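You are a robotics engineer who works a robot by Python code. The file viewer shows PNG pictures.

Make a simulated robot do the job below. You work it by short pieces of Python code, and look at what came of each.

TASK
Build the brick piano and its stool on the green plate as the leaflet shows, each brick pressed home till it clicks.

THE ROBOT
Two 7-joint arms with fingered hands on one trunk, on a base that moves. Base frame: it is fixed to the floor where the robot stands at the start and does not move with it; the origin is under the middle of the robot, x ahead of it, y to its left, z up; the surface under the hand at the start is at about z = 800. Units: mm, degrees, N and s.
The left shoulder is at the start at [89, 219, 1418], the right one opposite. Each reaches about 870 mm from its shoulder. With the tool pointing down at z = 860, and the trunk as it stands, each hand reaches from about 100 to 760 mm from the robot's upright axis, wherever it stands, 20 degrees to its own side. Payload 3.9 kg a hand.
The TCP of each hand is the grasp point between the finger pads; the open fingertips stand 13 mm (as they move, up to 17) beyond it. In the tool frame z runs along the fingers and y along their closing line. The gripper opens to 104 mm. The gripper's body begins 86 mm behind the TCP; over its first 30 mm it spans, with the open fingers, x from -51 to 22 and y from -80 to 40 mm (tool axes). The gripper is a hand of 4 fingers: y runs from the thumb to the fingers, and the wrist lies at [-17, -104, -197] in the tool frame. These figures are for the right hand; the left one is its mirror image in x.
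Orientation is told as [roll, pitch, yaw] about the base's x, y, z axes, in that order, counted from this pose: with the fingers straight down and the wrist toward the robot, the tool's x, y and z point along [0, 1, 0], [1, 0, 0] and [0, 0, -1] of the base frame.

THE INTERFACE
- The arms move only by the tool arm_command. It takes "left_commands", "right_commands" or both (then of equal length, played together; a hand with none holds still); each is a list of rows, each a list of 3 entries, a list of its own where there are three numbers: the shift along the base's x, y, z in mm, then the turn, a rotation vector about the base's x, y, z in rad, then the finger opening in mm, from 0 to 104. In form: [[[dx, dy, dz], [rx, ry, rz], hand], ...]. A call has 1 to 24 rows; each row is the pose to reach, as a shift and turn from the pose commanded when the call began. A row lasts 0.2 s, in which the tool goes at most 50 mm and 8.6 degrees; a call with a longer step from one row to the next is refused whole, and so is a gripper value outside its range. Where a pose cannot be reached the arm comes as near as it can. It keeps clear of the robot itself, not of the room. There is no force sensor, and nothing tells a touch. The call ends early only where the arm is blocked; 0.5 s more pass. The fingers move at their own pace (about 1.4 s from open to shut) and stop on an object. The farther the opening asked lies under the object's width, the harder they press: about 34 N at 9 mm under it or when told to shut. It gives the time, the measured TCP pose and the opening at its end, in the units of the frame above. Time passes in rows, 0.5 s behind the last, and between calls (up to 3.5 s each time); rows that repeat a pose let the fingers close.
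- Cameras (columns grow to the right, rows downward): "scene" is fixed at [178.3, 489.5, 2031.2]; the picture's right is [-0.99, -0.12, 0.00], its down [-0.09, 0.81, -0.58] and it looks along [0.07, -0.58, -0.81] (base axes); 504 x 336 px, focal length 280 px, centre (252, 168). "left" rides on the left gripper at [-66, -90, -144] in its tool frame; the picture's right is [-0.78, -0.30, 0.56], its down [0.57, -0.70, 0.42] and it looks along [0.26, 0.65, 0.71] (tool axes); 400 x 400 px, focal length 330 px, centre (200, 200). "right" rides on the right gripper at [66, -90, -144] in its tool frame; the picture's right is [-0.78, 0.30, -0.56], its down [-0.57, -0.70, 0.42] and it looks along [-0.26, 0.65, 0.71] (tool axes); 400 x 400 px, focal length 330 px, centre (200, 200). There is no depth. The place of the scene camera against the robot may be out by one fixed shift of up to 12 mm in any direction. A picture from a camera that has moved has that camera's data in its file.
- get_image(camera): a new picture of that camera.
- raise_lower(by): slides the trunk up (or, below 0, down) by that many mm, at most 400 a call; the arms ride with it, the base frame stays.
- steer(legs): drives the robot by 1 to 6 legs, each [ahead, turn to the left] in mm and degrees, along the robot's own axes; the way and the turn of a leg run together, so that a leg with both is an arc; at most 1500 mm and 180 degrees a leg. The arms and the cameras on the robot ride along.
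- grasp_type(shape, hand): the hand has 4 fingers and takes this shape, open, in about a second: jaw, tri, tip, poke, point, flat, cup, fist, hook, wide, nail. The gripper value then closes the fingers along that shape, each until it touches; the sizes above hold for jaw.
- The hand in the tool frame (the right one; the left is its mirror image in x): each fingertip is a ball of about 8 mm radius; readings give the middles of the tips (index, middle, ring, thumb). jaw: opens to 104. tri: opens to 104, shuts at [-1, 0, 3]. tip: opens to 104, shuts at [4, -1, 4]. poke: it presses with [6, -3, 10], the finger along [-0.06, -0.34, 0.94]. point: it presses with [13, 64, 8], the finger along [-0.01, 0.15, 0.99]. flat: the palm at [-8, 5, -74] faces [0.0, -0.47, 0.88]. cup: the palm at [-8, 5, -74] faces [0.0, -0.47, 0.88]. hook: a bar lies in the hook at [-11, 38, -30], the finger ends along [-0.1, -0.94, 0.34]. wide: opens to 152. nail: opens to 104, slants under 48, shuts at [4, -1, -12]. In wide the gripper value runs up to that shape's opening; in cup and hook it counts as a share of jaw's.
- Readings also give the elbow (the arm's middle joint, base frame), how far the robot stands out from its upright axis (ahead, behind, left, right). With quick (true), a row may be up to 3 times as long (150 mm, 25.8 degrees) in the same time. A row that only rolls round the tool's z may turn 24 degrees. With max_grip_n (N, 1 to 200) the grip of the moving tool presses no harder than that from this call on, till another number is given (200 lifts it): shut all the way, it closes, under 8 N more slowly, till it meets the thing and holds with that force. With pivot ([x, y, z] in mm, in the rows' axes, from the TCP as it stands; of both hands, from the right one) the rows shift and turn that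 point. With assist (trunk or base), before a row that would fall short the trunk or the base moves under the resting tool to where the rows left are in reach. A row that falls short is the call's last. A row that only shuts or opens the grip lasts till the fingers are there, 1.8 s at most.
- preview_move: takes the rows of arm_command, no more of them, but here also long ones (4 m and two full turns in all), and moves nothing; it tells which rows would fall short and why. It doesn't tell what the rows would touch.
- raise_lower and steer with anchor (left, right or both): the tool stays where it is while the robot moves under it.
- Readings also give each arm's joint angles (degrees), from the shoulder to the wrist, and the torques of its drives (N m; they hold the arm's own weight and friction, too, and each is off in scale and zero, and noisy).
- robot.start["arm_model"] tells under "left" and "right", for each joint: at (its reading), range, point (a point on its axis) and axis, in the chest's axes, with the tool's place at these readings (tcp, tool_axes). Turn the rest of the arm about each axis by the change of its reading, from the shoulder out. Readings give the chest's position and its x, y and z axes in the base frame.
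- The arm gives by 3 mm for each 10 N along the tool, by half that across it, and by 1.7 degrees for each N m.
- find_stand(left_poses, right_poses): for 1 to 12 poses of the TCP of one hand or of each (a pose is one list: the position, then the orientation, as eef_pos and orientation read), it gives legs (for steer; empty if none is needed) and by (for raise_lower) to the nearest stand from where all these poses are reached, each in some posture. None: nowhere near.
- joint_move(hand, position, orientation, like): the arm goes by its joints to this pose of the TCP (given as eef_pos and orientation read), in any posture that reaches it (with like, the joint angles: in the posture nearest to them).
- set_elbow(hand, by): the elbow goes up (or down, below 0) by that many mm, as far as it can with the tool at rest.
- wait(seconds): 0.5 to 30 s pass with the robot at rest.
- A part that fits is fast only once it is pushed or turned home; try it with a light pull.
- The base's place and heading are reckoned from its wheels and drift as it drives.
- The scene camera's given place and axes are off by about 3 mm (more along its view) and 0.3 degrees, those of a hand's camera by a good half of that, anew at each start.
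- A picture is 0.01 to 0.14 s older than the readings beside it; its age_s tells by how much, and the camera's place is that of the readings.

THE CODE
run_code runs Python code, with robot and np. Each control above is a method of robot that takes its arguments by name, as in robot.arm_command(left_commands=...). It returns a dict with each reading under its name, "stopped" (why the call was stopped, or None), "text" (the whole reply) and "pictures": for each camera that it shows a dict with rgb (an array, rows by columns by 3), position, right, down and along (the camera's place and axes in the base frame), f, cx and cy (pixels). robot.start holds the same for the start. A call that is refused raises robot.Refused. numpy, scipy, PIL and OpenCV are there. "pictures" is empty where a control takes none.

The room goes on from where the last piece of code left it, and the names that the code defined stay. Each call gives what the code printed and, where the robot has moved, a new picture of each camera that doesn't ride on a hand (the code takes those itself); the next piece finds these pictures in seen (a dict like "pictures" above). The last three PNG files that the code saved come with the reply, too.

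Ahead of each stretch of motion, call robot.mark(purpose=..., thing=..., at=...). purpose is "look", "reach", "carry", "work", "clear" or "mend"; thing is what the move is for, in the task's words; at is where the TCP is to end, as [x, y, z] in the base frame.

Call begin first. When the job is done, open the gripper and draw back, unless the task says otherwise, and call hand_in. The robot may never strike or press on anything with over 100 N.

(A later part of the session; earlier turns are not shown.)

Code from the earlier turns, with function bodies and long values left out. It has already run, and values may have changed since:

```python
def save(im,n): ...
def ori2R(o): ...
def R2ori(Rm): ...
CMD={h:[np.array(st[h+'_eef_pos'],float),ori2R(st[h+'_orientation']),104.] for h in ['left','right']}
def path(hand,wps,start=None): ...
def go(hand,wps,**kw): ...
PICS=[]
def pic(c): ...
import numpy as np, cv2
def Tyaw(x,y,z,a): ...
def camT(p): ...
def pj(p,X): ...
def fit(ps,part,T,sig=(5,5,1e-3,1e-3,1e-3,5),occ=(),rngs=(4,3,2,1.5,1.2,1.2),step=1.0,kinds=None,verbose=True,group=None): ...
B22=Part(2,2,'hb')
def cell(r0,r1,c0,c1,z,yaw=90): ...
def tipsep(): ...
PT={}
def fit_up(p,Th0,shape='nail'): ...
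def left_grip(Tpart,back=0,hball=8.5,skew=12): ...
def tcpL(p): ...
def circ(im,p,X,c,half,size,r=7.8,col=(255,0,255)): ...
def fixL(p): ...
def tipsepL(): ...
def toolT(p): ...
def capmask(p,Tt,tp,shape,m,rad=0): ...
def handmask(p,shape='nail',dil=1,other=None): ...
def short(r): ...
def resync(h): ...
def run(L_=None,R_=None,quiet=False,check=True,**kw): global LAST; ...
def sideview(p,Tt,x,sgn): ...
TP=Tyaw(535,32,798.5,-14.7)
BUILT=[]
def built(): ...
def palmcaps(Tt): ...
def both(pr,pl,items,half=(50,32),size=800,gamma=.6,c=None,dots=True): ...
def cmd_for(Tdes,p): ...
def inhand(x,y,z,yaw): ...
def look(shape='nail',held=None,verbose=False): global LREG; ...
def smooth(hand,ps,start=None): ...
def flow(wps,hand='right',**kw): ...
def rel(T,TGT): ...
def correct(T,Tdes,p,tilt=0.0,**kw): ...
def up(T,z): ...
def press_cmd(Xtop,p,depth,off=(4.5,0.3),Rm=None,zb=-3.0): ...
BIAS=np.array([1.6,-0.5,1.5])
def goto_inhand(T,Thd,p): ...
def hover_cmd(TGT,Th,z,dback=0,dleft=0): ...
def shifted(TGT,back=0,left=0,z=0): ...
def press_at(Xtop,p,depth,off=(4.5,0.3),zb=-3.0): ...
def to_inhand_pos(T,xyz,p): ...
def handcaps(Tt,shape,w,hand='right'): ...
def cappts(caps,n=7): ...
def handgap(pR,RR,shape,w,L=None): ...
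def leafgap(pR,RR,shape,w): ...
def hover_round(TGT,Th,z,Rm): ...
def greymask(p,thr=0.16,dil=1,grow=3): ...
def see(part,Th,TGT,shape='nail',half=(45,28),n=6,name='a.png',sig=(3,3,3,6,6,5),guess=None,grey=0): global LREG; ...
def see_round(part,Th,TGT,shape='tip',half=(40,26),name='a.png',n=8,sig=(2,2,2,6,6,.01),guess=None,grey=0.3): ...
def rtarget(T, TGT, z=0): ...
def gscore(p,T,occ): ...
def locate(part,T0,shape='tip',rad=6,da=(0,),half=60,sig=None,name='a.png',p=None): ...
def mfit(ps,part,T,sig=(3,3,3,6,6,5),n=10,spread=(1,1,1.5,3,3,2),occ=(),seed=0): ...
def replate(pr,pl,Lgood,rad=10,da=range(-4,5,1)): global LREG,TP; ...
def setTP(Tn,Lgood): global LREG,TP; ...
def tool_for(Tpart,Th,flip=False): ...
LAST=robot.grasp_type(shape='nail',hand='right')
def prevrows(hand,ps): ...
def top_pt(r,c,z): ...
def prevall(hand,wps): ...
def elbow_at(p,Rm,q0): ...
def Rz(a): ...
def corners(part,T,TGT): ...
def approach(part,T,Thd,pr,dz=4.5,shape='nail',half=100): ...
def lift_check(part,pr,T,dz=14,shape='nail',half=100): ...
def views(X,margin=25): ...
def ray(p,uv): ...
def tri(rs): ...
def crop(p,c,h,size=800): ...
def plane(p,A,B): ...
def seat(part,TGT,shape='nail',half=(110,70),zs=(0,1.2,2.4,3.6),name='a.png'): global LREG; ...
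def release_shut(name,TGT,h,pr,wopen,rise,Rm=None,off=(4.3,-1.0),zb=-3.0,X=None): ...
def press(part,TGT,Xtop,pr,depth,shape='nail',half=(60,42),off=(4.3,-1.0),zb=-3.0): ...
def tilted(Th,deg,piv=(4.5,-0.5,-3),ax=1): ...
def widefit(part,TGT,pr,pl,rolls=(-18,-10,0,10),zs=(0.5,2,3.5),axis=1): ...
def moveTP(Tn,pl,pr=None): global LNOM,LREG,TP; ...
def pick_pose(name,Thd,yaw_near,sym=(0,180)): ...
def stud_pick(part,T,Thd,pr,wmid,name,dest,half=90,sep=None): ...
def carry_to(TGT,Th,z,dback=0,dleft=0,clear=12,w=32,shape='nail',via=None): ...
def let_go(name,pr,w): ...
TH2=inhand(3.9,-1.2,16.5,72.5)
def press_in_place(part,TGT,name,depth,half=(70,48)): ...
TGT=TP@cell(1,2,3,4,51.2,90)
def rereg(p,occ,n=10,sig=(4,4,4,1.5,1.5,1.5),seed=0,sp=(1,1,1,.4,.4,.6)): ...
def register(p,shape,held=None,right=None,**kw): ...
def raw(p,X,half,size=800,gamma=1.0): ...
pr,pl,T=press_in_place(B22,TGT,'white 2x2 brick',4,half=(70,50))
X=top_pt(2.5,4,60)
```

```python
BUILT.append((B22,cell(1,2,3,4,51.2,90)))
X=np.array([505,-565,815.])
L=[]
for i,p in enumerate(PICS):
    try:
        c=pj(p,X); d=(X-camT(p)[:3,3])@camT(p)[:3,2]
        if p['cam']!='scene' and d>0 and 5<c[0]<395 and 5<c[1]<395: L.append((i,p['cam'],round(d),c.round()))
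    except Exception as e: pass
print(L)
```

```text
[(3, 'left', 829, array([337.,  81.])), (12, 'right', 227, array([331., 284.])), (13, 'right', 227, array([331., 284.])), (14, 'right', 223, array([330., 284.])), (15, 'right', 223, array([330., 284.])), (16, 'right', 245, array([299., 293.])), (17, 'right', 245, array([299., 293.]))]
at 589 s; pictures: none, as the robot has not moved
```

```python
ps_=pic('scene'); 
c=pj(ps_,np.array([505,-565,815.])); print(c)
save(np.hstack([raw(ps_,np.array([505,-565,815.]),20),raw(ps_,np.array([650,-400,815.]),70)]),'a.png')
p0=CMD['right'][0]
for yaw in (-45,-20,0,20,45,60):
    wps=[dict(p=p0+[0,0,40]),dict(p=[545,-250,900]),dict(p=[505,-565,865],R=ori2R([0,0,yaw])),dict(p=[505,-565,822])]
    print(yaw,prevall('right',wps))
```

```text
[217.21024824 137.87943551]
-45 (23, 'every row is in reach')
-20 (20, 'every row is in reach')
0 (18, 'every row is in reach')
20 (18, 'every row is in reach')
45 (18, 'every row is in reach')
60 (18, 'every row is in reach')
at 592 s; pictures: scene, a.png
```

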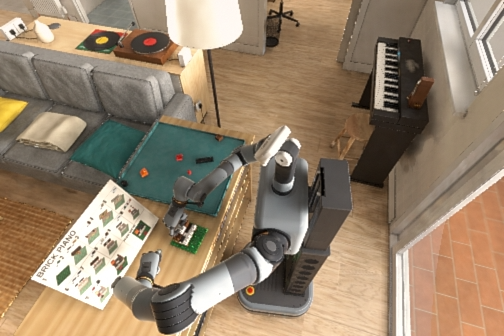

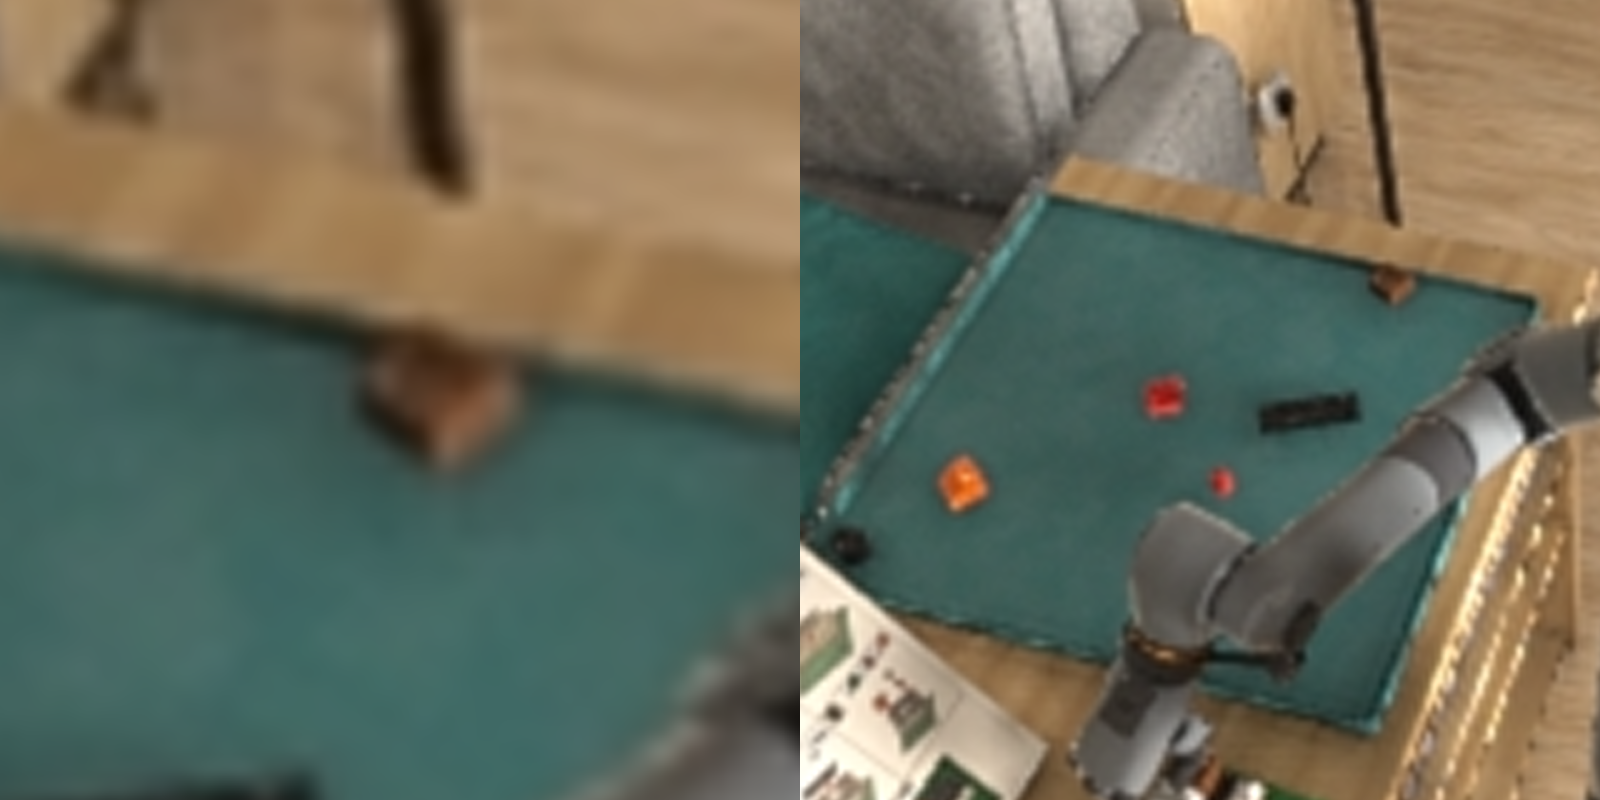

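```python
def onz(p,u,z):
    C=camT(p); d=C[:3,:3]@np.array([(u[0]-p['cx'])/p['f'],(u[1]-p['cy'])/p['f'],1.]); return C[:3,3]+d*(z-C[2,3])/d[2]
c=pj(ps_,np.array([505,-565,815.]))
Q=[onz(ps_,c+(np.array(u)-400)/20.,806) for u in ((362,412),(442,470),(520,412))]
print(np.round(Q,1)); 
for a,b in ((Q[0],Q[1]),(Q[1],Q[2])): print(np.degrees(np.arctan2(*(b-a)[[1,0]])),np.linalg.norm(b-a))
print((Q[0]+Q[2])/2)
print(np.round(onz(ps_,pj(ps_,np.array([650,-400,815.]))+(np.array([1310-800,413])-400)/(800/140.),810),1), PT['k26'][1][:3,3])
print(R2ori(tool_for(Tyaw(0,0,0,0),TH2)[1]))
```

```text
[[ 517.5 -566.9  806. ]
 [ 490.3 -547.7  806. ]
 [ 471.8 -572.3  806. ]]
144.76154089527714 33.35267856355015
-126.86083009989262 30.759304368648145
[ 494.68278258 -569.61060004  806.        ]
[ 543.3 -400.6  810. ] [ 551.80476063 -401.15123318  805.99983539]
[  0.    0.  -17.5]
at 592 s; pictures: none, as the robot has not moved
```

```python
PT['b22b']=(B22,Tyaw(503,-570,806,54))
pg,Rg=pick_pose('b22b',TH2,30,sym=(0,90,180,270)); print(pg,R2ori(Rg))
let_go('white 2x2 brick',pr,19)
p0=CMD['right'][0].copy()
go('right',[dict(p=p0+[0,0,12],v=6)])
pr=pic('right'); pl=pic('left'); register(pr,'nail'); register(pl,'nail',right=pr)
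BUILT_=BUILT.pop(); 
T=fit([pr,pl],B22,TGT,sig=(.5,.5,3,3,3,.7),rngs=(2,1.5,1.2),occ=built()); rel(T,TGT); BUILT.append(BUILT_)
X=top_pt(1.5,4,65)
save(np.hstack([raw(pr,X,60),raw(pl,X,45)]),'a.png'); save(both(pr,pl,built(),half=(60,45),c=X,gamma=1.0),'b.png')
```

```text
[ 506.2844371  -572.42125441  822.5       ] [ 0.   0.  36.5]
right t 593.2 pos [566.8  29.7 867.4] ori [1.7, 0.2, 58.8] w 18.4 | err [-0.5  1.4  0.1] [-0.3  0.2  0.1] stop None
right t 594.2 pos [564.7  28.  879.5] ori [1.7, 0.1, 58.8] w 19.2 | err [-2.6 -0.3  0.2] [-0.2  0.1  0.1] stop None
reg right [2.06, 2.05, 0.78] [530.27  36.92 798.14  -0.11   0.6  -13.91]
reg left [1.26, 1.69, 1.9] [533.84  36.86 799.58   0.1   -0.02 -13.32]
fit [567.26  29.13 850.12   1.26   0.44  76.6 ] sd [0.15 0.19 0.14 0.52 0.46 0.35] n 695 inl 0.76
off target: back -0.10 left -0.06 up 0.42 | rot about back -0.4 left 1.3 up 0.4
at 594 s; pictures: scene, a.png, b.png
```

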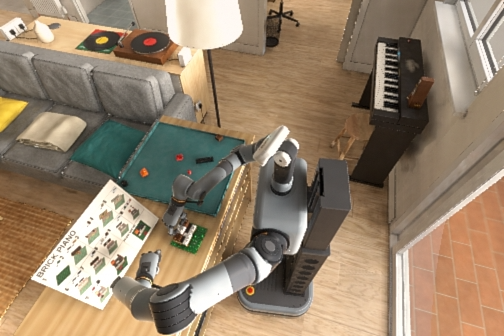

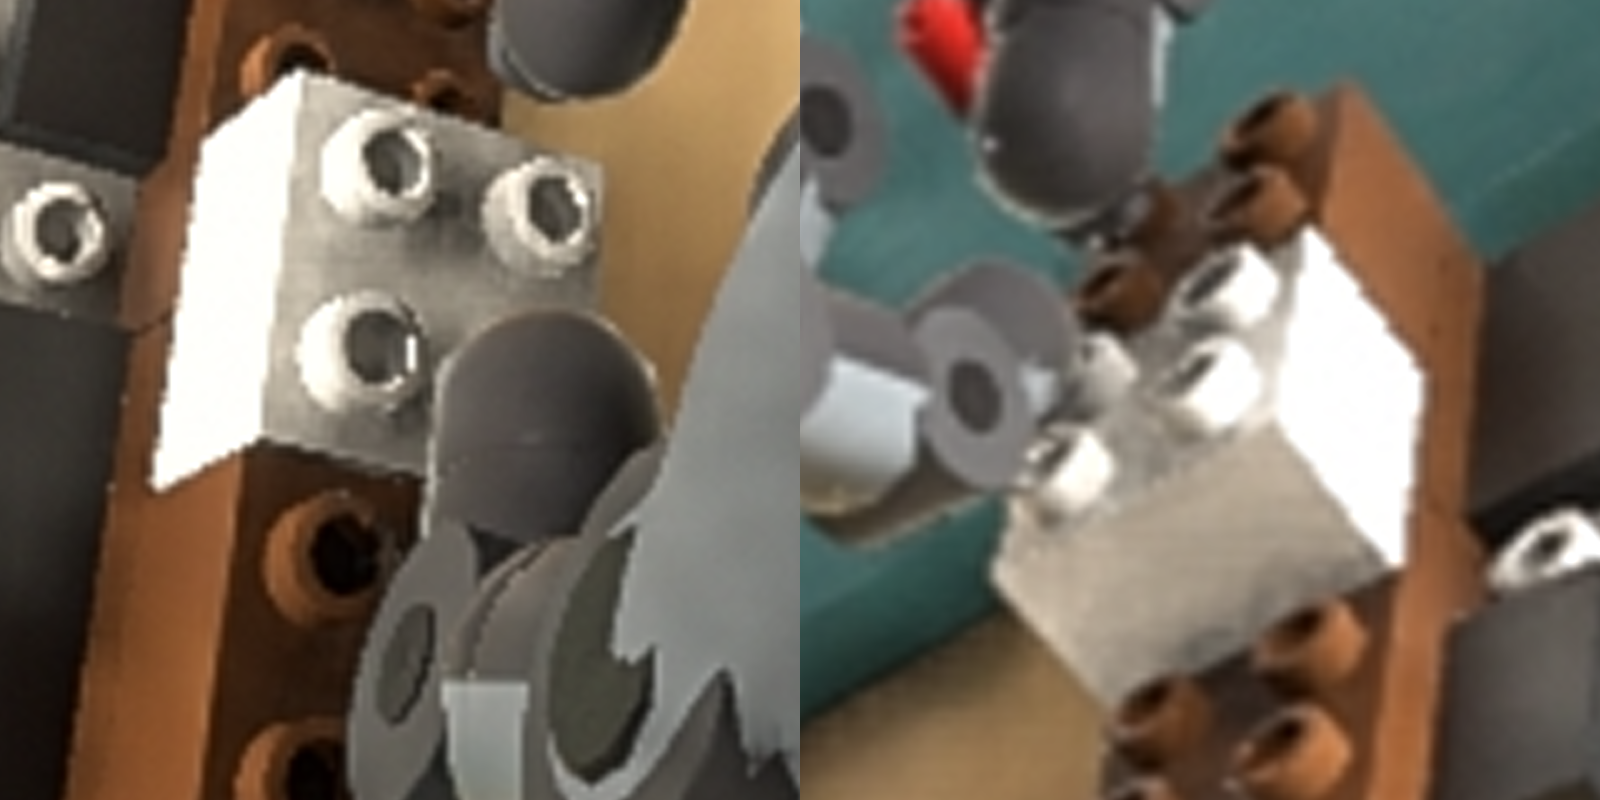

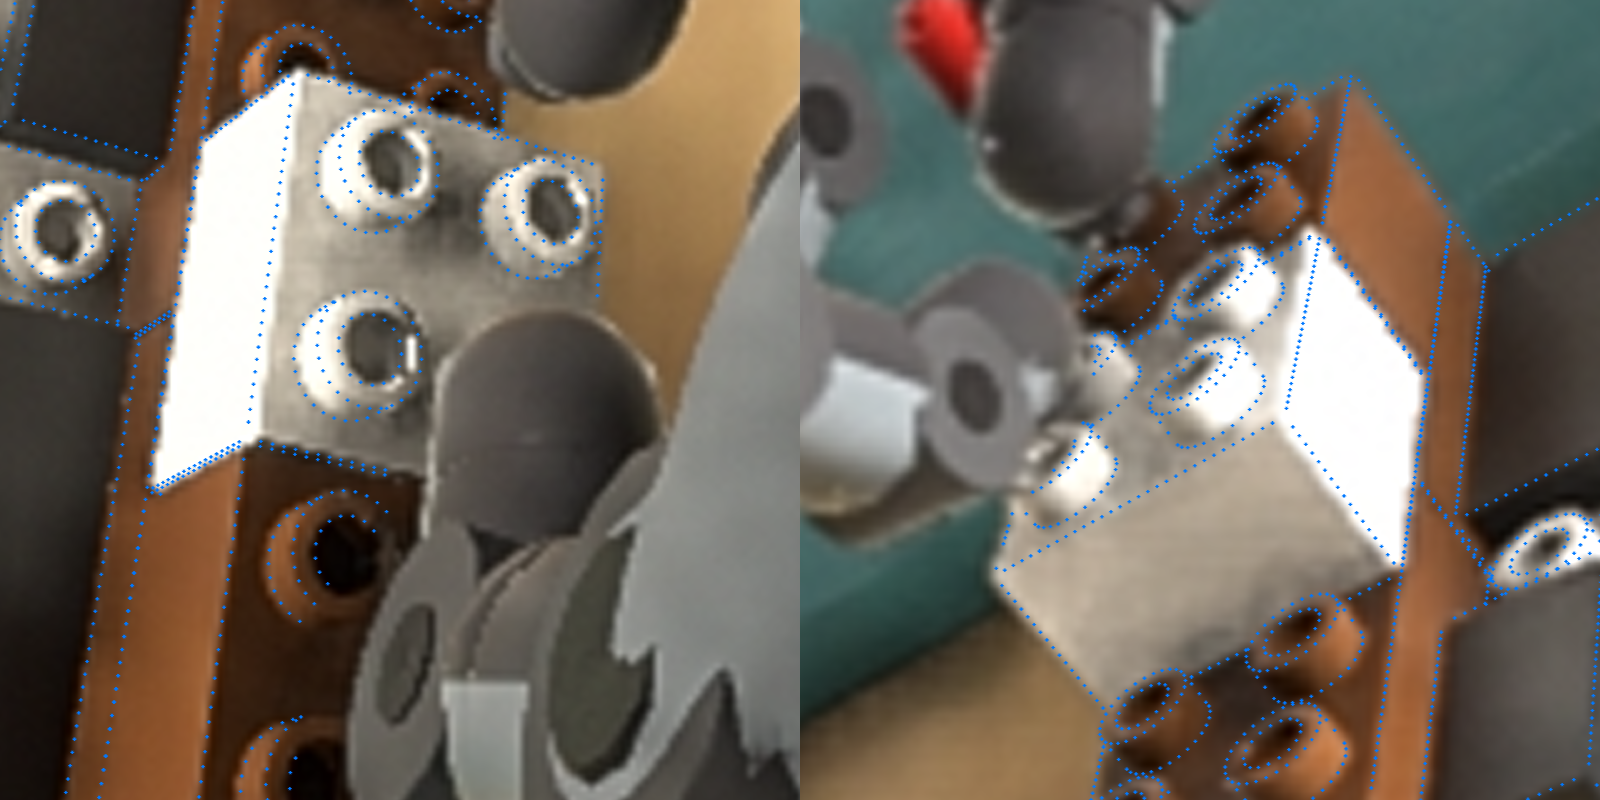

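```python
robot.mark(purpose='reach',thing='brown 2x2 brick',at=list(pg))
p0=CMD['right'][0].copy()
flow([dict(p=p0+[0,-10,16],v=20),dict(p=[548,-220,895],w=25),dict(p=pg+[2,40,42],R=Rg),dict(p=pg+[0,0,24],v=28)])
pr,T=locate(B22,PT['b22b'][1],shape='nail',rad=12,da=(-12,-8,-4,0,4,8,12),half=80)
```

```text
right t 598.4 pos [ 506.8 -571.7  847.8] ori [-0.1, -0.1, 36.7] w 24.7 | err [0.5 0.7 1.3] [-0.  -0.1  0.2] stop None
fit [ 502.99 -564.81  805.03    0.      0.     59.02] sd [0.43 0.1  0.7  0.01 0.01 0.37] n 435 inl 0.82
score 0.60 in hand [  7.13   1.63  41.49 179.96  -0.07  67.44] (array([  9.2,  18.9, -11.7]), array([  0.4, -20.2, -13.9]), np.float64(40.1), array([-11.1,  -3.1, -46. ]))
at 599 s; pictures: scene, a.png
```

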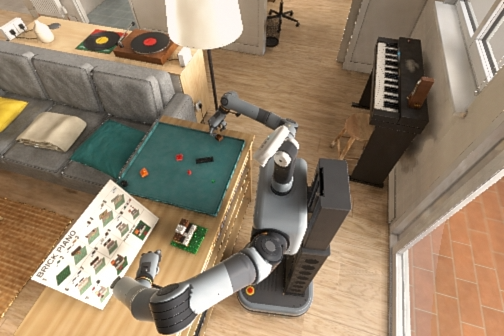

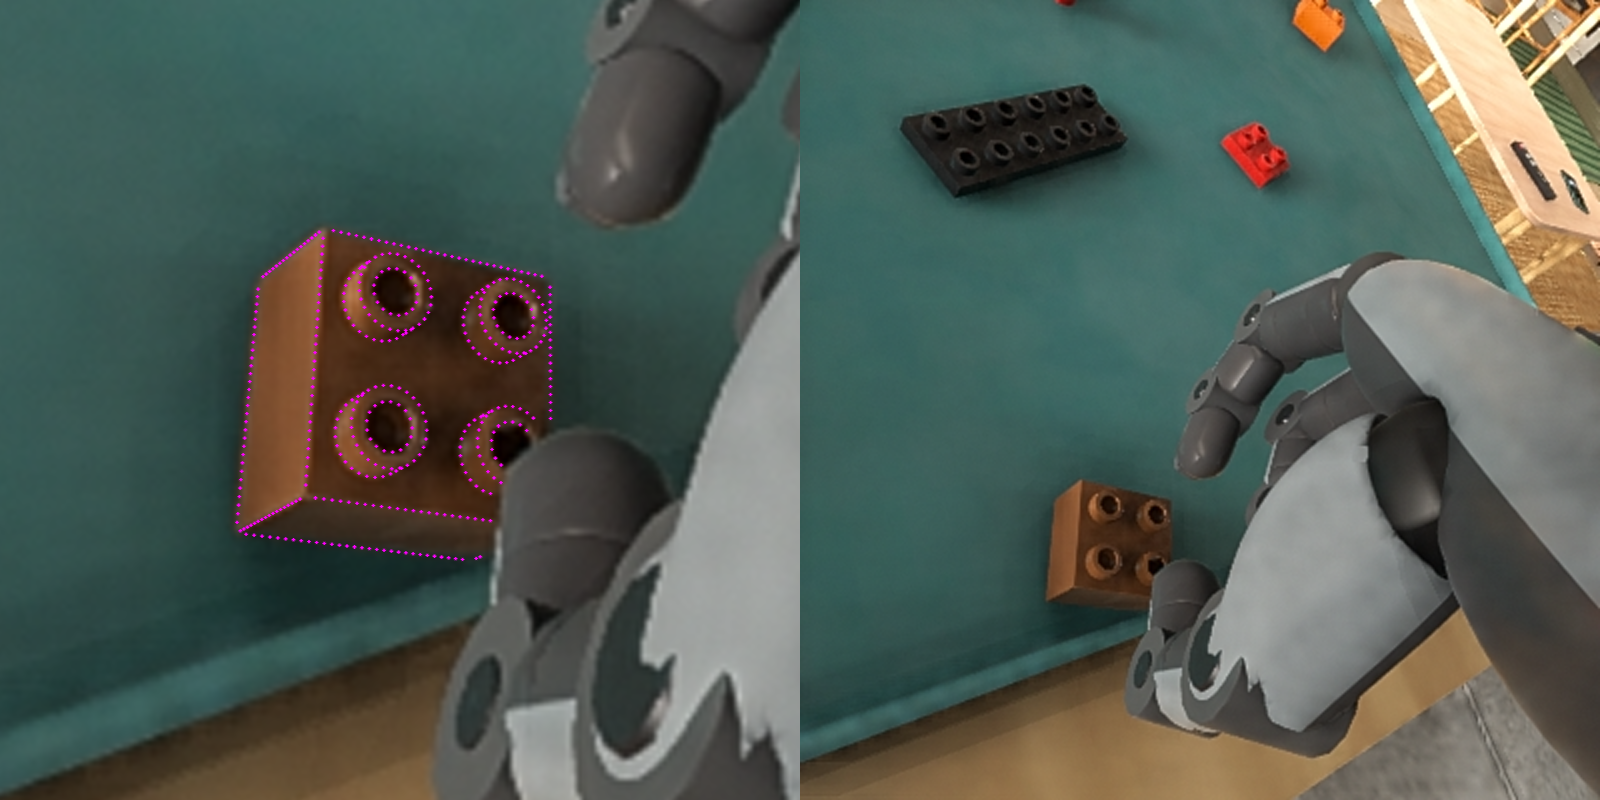

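```python
pK=pr
TGT=TP@cell(1,2,1,2,51.2,90)
T[2,3]=805.6
pr,T,Th=stud_pick(B22,T,TH2,pr,21.5,'brown 2x2 brick',TGT,half=80,sep=32)
```

```text
right t 601.4 pos [ 507.3 -566.2  826.8] ori [-0.1, -0.1, 41.4] w 24.7 | err [0.5 1.6 0.7] [ 0.1 -0.1 -0.2] stop None
fit [ 502.4  -565.77  805.63    0.      0.     59.24] sd [0.44 0.11 0.62 0.01 0.01 0.37] n 383 inl 0.82
score 0.60 in hand [   3.52   -0.67   19.91 -179.95    0.11   72.09] (array([  9.2,  18.9, -11.7]), array([  0.4, -20.2, -13.9]), np.float64(40.1), array([-11.1,  -3.1, -46. ]))
right t 604.5 pos [ 505.7 -566.   823.1] ori [-0.1, 0.0, 41.4] w 14.9 | err [-1.8  1.7  0.6] [ 0.  -0.1 -0.2] stop None
fit [ 502.34 -565.11  805.09    0.64    0.26   59.55] sd [0.49 0.22 0.64 0.59 0.56 0.44] n 347 inl 0.85
score 0.60 in hand [   3.16   -0.88   17.12 -179.33   -0.14   71.71] (array([  8.4,  14.4, -11.8]), array([ -1.3, -18.3, -12.8]), np.float64(34.1), array([-10.8,  -2.8, -55.3]))
right t 605.6 pos [ 506.4 -568.1  834.3] ori [-0.1, 0.0, 41.2] w 14.3 | err [-1.1 -0.4 -0.2] [ 0.  -0.1 -0.4] stop None
fit [ 501.97 -565.61  818.03    1.87   -1.1    59.54] sd [0.49 0.21 0.65 0.57 0.54 0.43] n 348 inl 0.89
score 0.63 in hand [   3.74   -0.83   17.27 -178.1     1.23   71.74] (array([  8.4,  14.4, -11.8]), array([ -1.3, -18.3, -12.8]), np.float64(34.1), array([-10. ,  -1.8, -57.8]))
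at 606 s; pictures: scene, a.png
```

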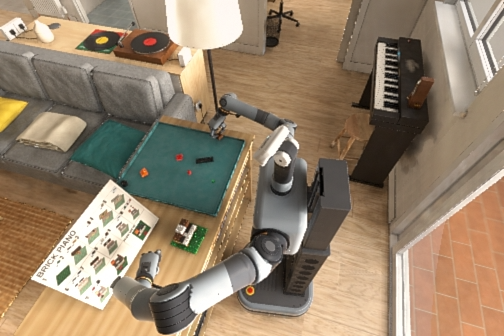

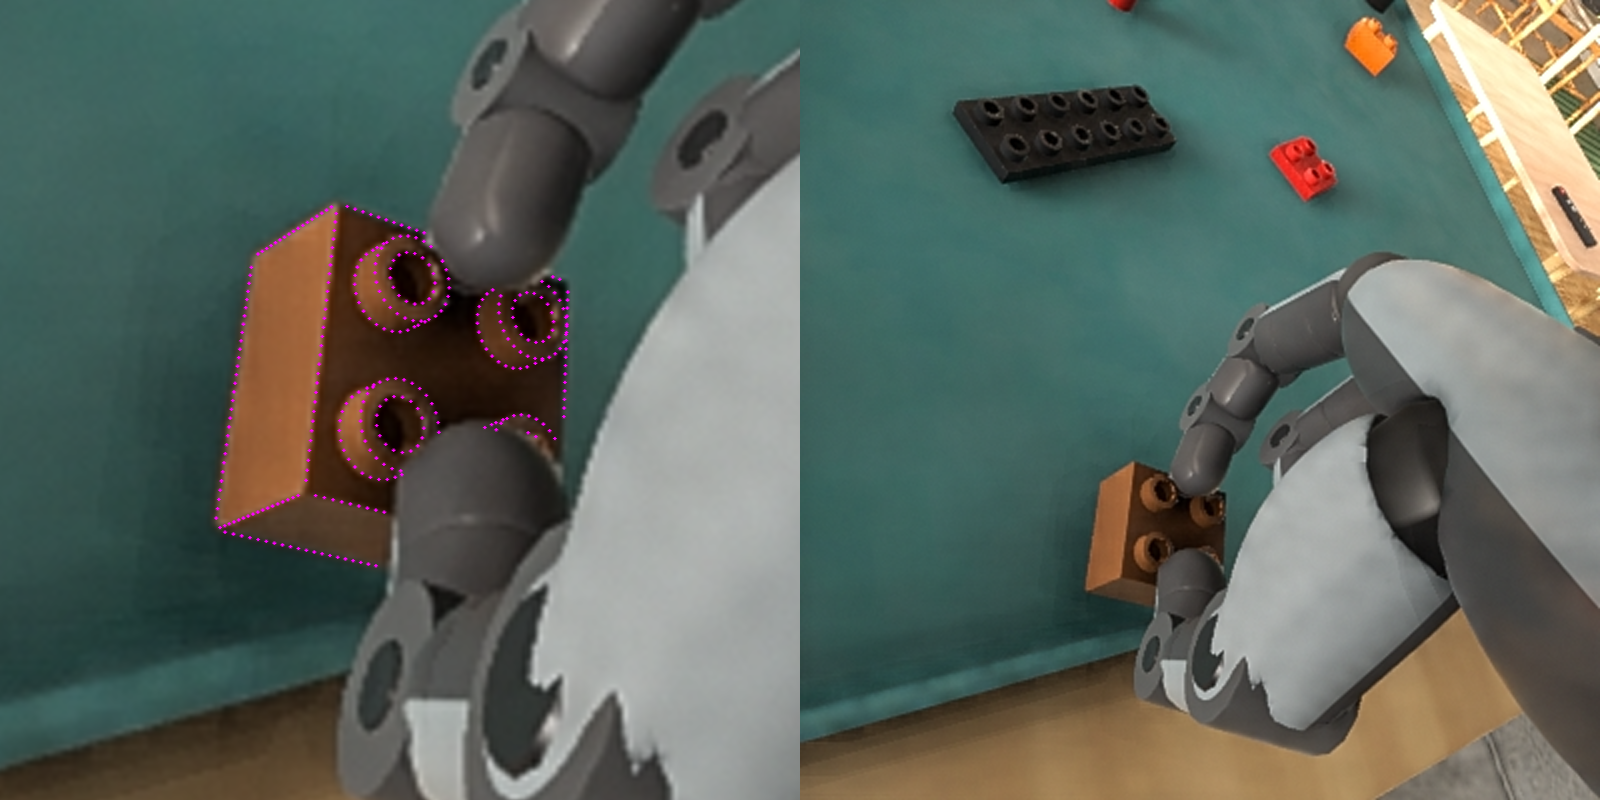

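```python
B2=np.array([-3.0,1.0,1.5])
ph,Rh=hover_cmd(TGT,Th,22.5,0,2.0); ph=ph-BIAS+B2; p0=CMD['right'][0]
u=ph-p0; u[2]=0; u/=np.linalg.norm(u)
wps=[dict(p=p0+[3,18,20],v=20),dict(p=[548,-220,895],v=42),dict(p=[*(ph-u*90)[:2],ph[2]+12],R=Rh,v=40),dict(p=ph+[0,0,10]-u*8,v=30),dict(p=ph)]
ps=path('right',wps)
g=min(handgap(p,R_,'nail',16)[0] for p,R_,_ in ps); g2=handgap(ph-[0,0,27],Rh,'nail',22)
print(g,g2,len(ps),ph,R2ori(Rh))
assert g>14 and g2[0]>12
flow(wps); print(tipsep(),LAST['right_joint angles'])
pr,pl,T,Th=see(B22,Th,TGT,half=(70,55),grey=0.25)
```

```text
19.6 (np.float64(25.3), array([588.,  97., 933.]), array([610., 149., 927.])) 19 [575.62997898  62.40008785 891.08810894] [-2.19051137  0.57054353 57.90662281]
right t 612.1 pos [576.2  62.  889.8] ori [-2.3, 0.8, 58.0] w 14.3 | err [ 0.6 -0.4 -1.3] [-0.3  0.   0.1] stop None
(array([  8.5,  14. , -11.2]), array([  0.3, -18. , -12.9]), np.float64(33.1), array([-10. ,  -1.8, -57.8])) [35.7, 26.9, -49.9, 118.8, 37.1, -77.7, 14.7]
score 1.12 fit [576.26  64.37 872.6    0.57   0.29  73.87] sd [0.17 0.19 0.15 0.52 0.45 0.4 ] n 562 inl 0.78
in hand [   4.49   -1.21   17.   -176.89    0.94   74.15] cmd-act [-4.5 -1.2  1.3]
off target: back 0.23 left 4.31 up 22.90 | rot about back -0.3 left 0.6 up -2.3
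at 614 s; pictures: scene, a.png
```

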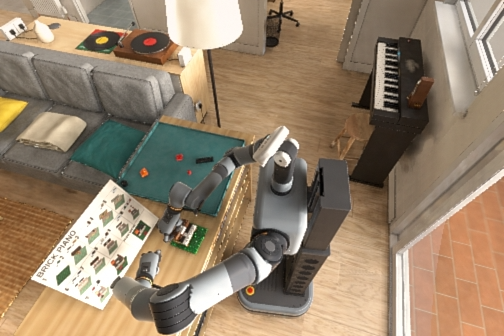

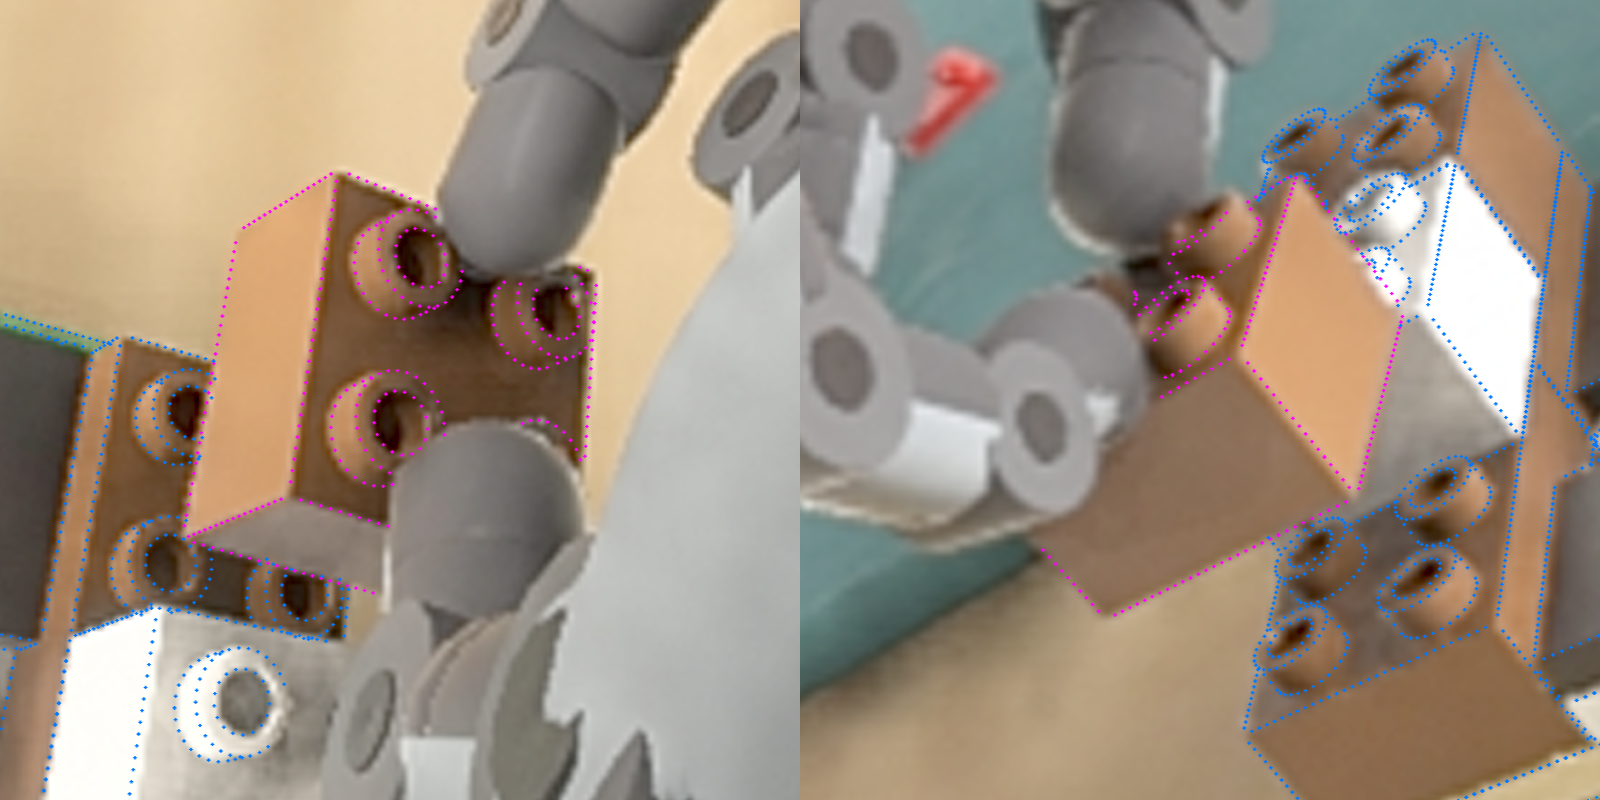

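```python
go('right',[correct(T,shifted(TGT,0,1.2,5.6),pr,tilt=0.5,v=7)])
pr,pl,T,Th=see(B22,Th,TGT,half=(70,55),grey=0.25)
```

```text
right t 617.2 pos [574.   59.8 872.9] ori [-2.4, 0.8, 60.1] w 14.3 | err [-0.6  0.2 -0.9] [-0.4  0.2 -0.1] stop None
score 1.19 fit [574.98  61.38 855.85   0.29  -0.27  76.51] sd [0.17 0.24 0.16 0.6  0.44 0.4 ] n 539 inl 0.84
in hand [   4.41   -0.71   17.63 -176.86    1.47   73.75] cmd-act [-3.8 -0.8  0.1]
off target: back -0.31 left 1.10 up 6.15 | rot about back 0.3 left 0.3 up 0.3
at 619 s; pictures: scene, a.png
```

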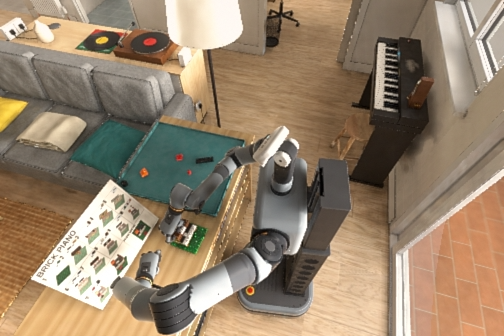

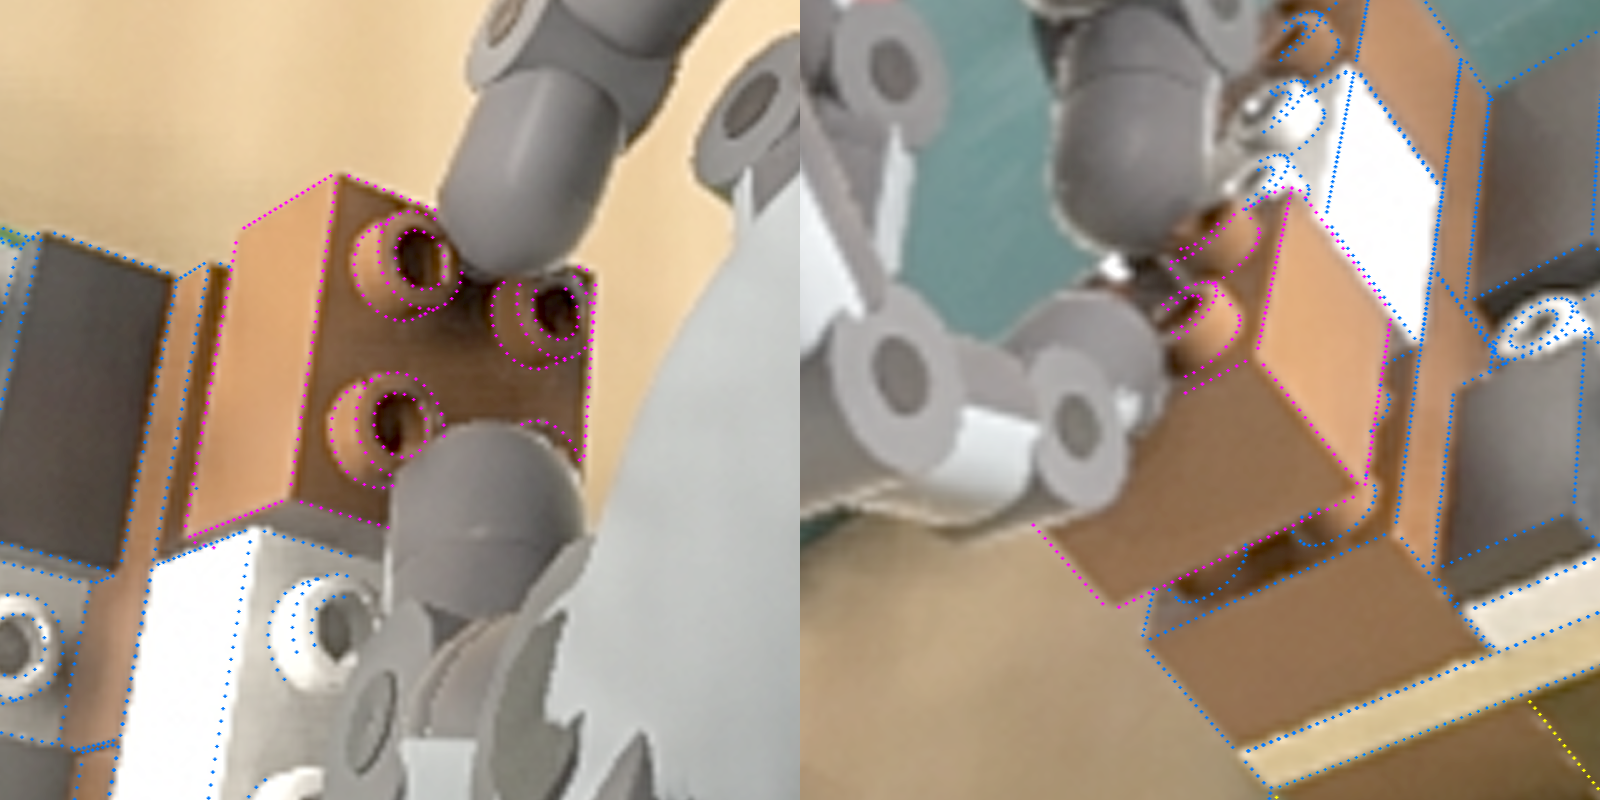

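```python
go('right',[correct(T,shifted(TGT,0,0.1,5.0),pr),correct(T,shifted(TGT,0,0.1,2.6),pr)])
pr,pl,T,Th=see(B22,Th,TGT,half=(70,55),grey=0.25)
```

```text
right t 622.0 pos [573.9  57.7 869.9] ori [-2.3, 0.5, 60.1] w 14.3 | err [-0.8 -0.8 -0.4] [-0.1  0.2  0.2] stop None
score 1.19 fit [575.32  60.31 852.76   0.29  -0.14  76.63] sd [0.16 0.24 0.16 0.6  0.43 0.4 ] n 542 inl 0.84
in hand [   4.34   -0.65   17.71 -176.95    1.36   73.52] cmd-act [-4.  -0.8 -0.4]
off target: back 0.28 left 0.14 up 3.06 | rot about back 0.1 left 0.3 up 0.4
at 624 s; pictures: scene, a.png
```

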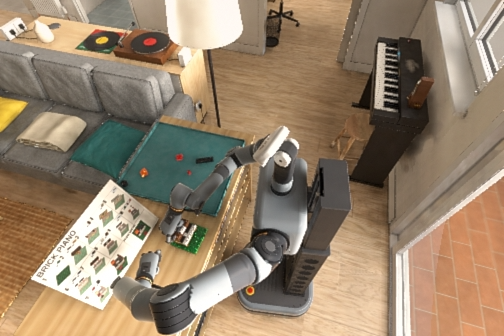

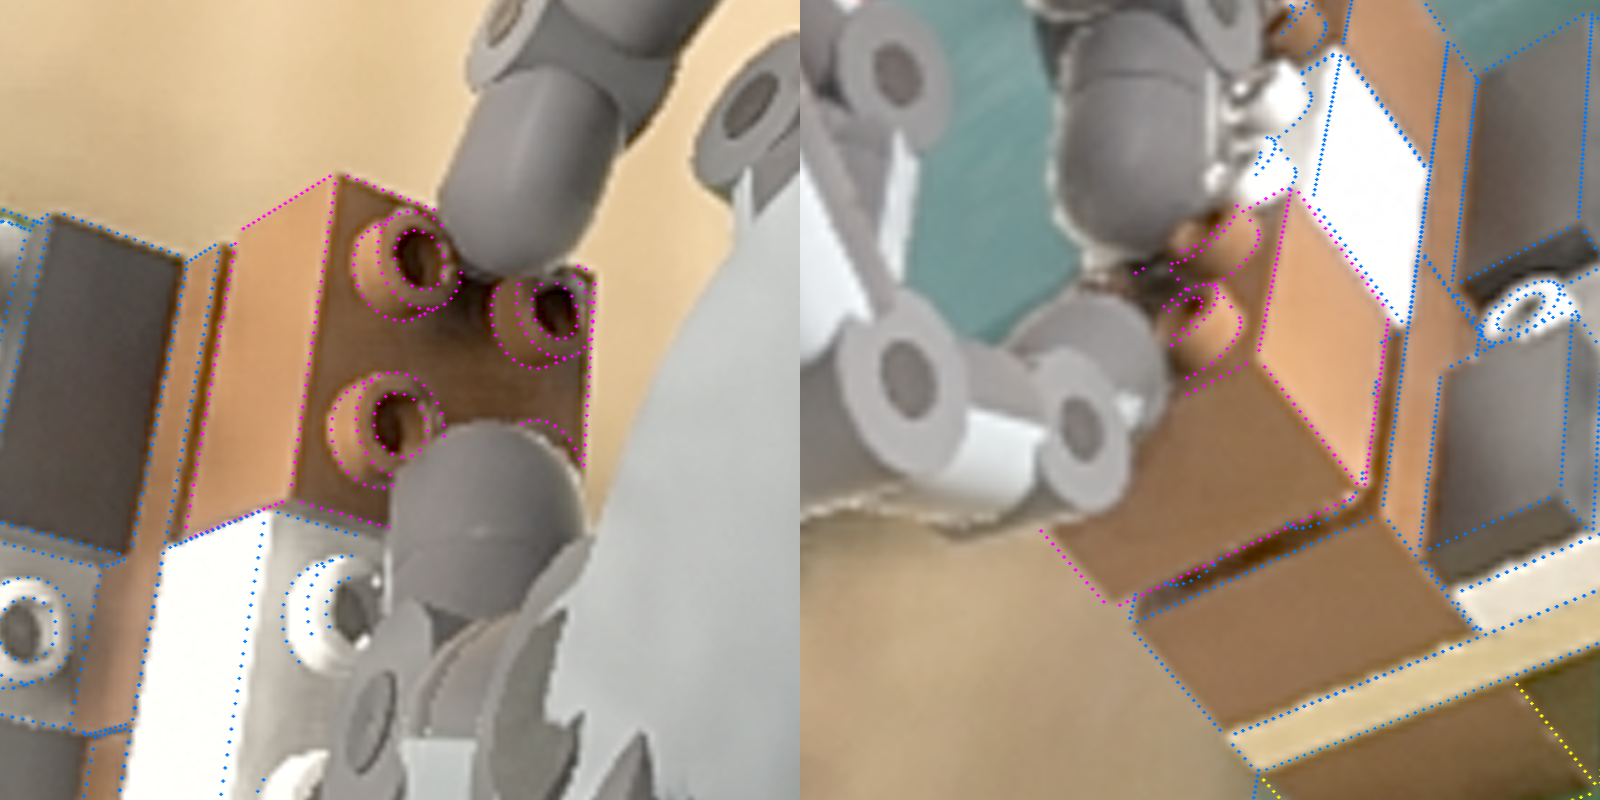

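```python
pr,pl,T=press_in_place(B22,TGT,'brown 2x2 brick',17,half=(70,50))
X=top_pt(2.5,1.5,55)
save(np.hstack([raw(pr,X,55,gamma=.7),raw(pl,X,50,gamma=.7)]),'b.png')
```

```text
right t 625.4 pos [574.6  59.  866.6] ori [-2.7, 0.1, 60.0] w 17.3 | err [-0.1  0.5 13.3] [ 0.1 -0.4  0.1] stop None
score 1.04 reg 1.97 1.94 tool [578.34  60.11 866.53 179.94   3.28 149.97] cmd-act [ -3.7  -1.6 -13.3]
off target: back 0.33 left 0.10 up 0.97 | rot about back -2.8 left -0.5 up 0.5
(array([  7.5,  14.2, -12.1]), array([  0. , -17.6, -15.7]), np.float64(32.9), array([-10. ,  -1.8, -57.8])) [([16.0, 48.0], 0.07), ([48.0, 48.0], 0.33), ([16.0, 16.0], 1.61), ([48.0, 16.0], 1.88)]
at 626 s; pictures: scene, a.png, b.png
```

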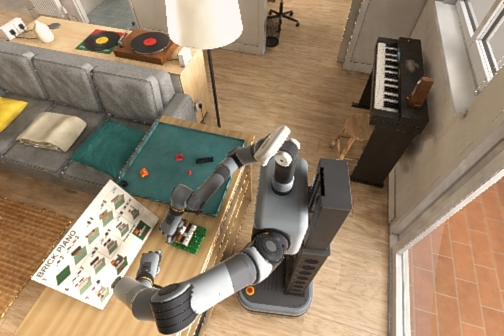

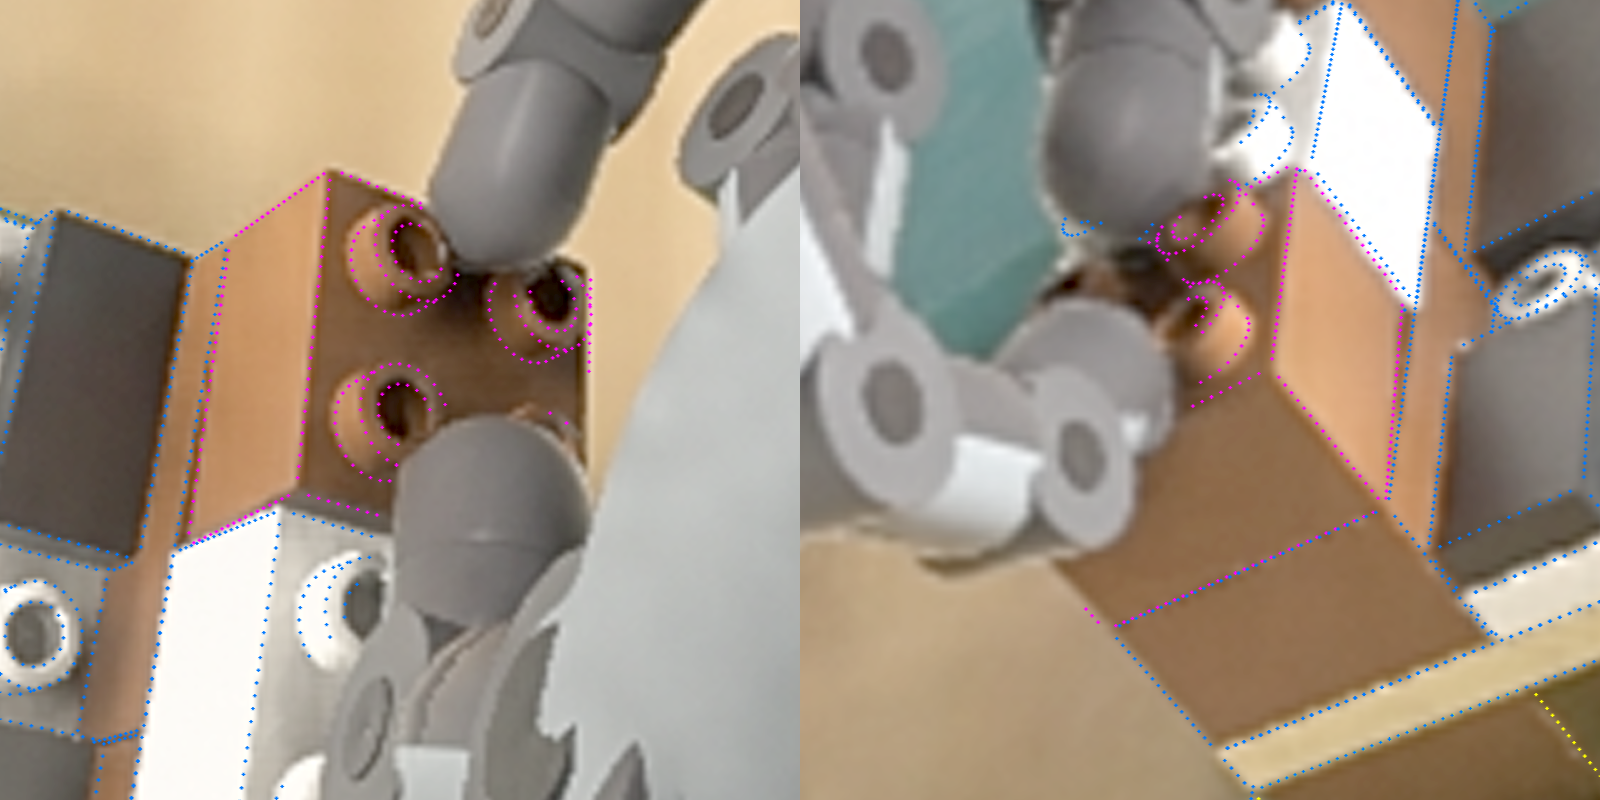

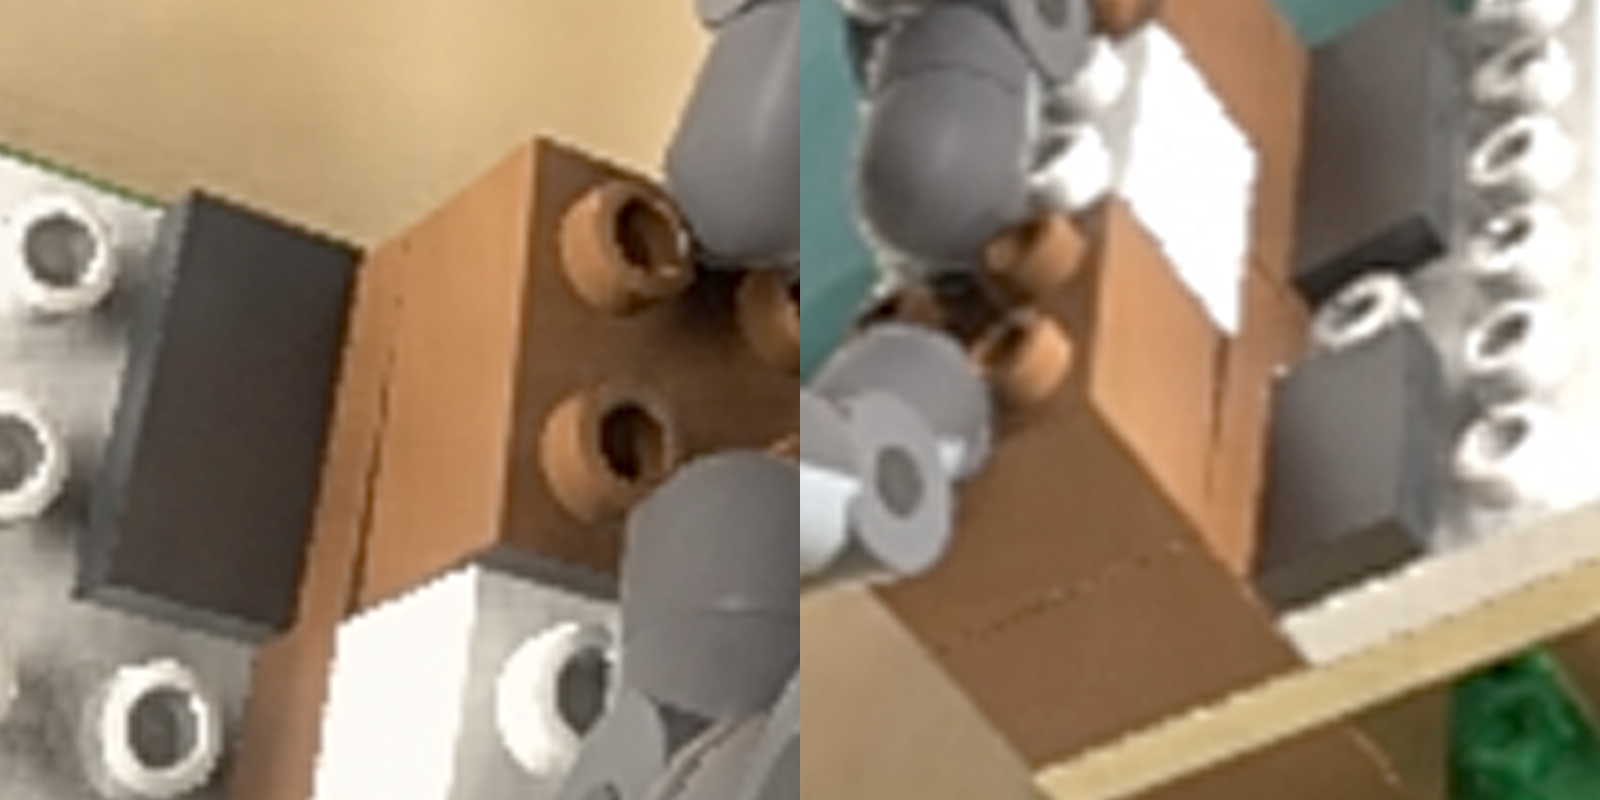

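```python
let_go('brown 2x2 brick',pr,19)
p0=CMD['right'][0].copy()
go('right',[dict(p=p0+[0,0,8],v=8)])
robot.mark(purpose='work',thing='brown 2x2 brick',at=list(p0+[0,-3,-14]))
go('right',[dict(p=p0+[0,-2,8],w=0,wnow=True),dict(w=0)],max_grip_n=15)
pr,pl,T=seat(B22,TGT,half=(70,50)); print(tipsep(),corners(B22,T,TGT))
```

```text
right t 626.6 pos [572.5  59.1 868.5] ori [-2.4, 0.6, 60.0] w 19.0 | err [-2.2  0.6  0.8] [-0.2  0.1  0.1] stop None
right t 627.4 pos [572.8  58.3 875.8] ori [-2.5, 0.5, 59.9] w 18.8 | err [-1.9 -0.2  0.1] [-0.2  0.  -0. ] stop None
right t 628.4 pos [573.9  56.  875.9] ori [-2.4, 0.5, 59.9] w 0.7 | err [-0.8 -0.5  0.2] [-0.1  0.1 -0. ] stop None
score 0.97 reg 2.02 1.94 tool [ 578.8    57.73  875.51 -179.81    2.98  149.61] cmd-act [-4.1 -1.2  0.2]
off target: back 0.30 left -0.01 up 1.29 | rot about back -1.6 left -0.8 up 0.5
(array([  6.9,   5.2, -10.6]), array([  0.5, -11.1, -13.4]), np.float64(17.7), array([-10.4,  -3.9, -46.5])) [([16.0, 48.0], 0.6), ([48.0, 48.0], 1.05), ([16.0, 16.0], 1.52), ([48.0, 16.0], 1.97)]
at 629 s; pictures: scene, a.png
```

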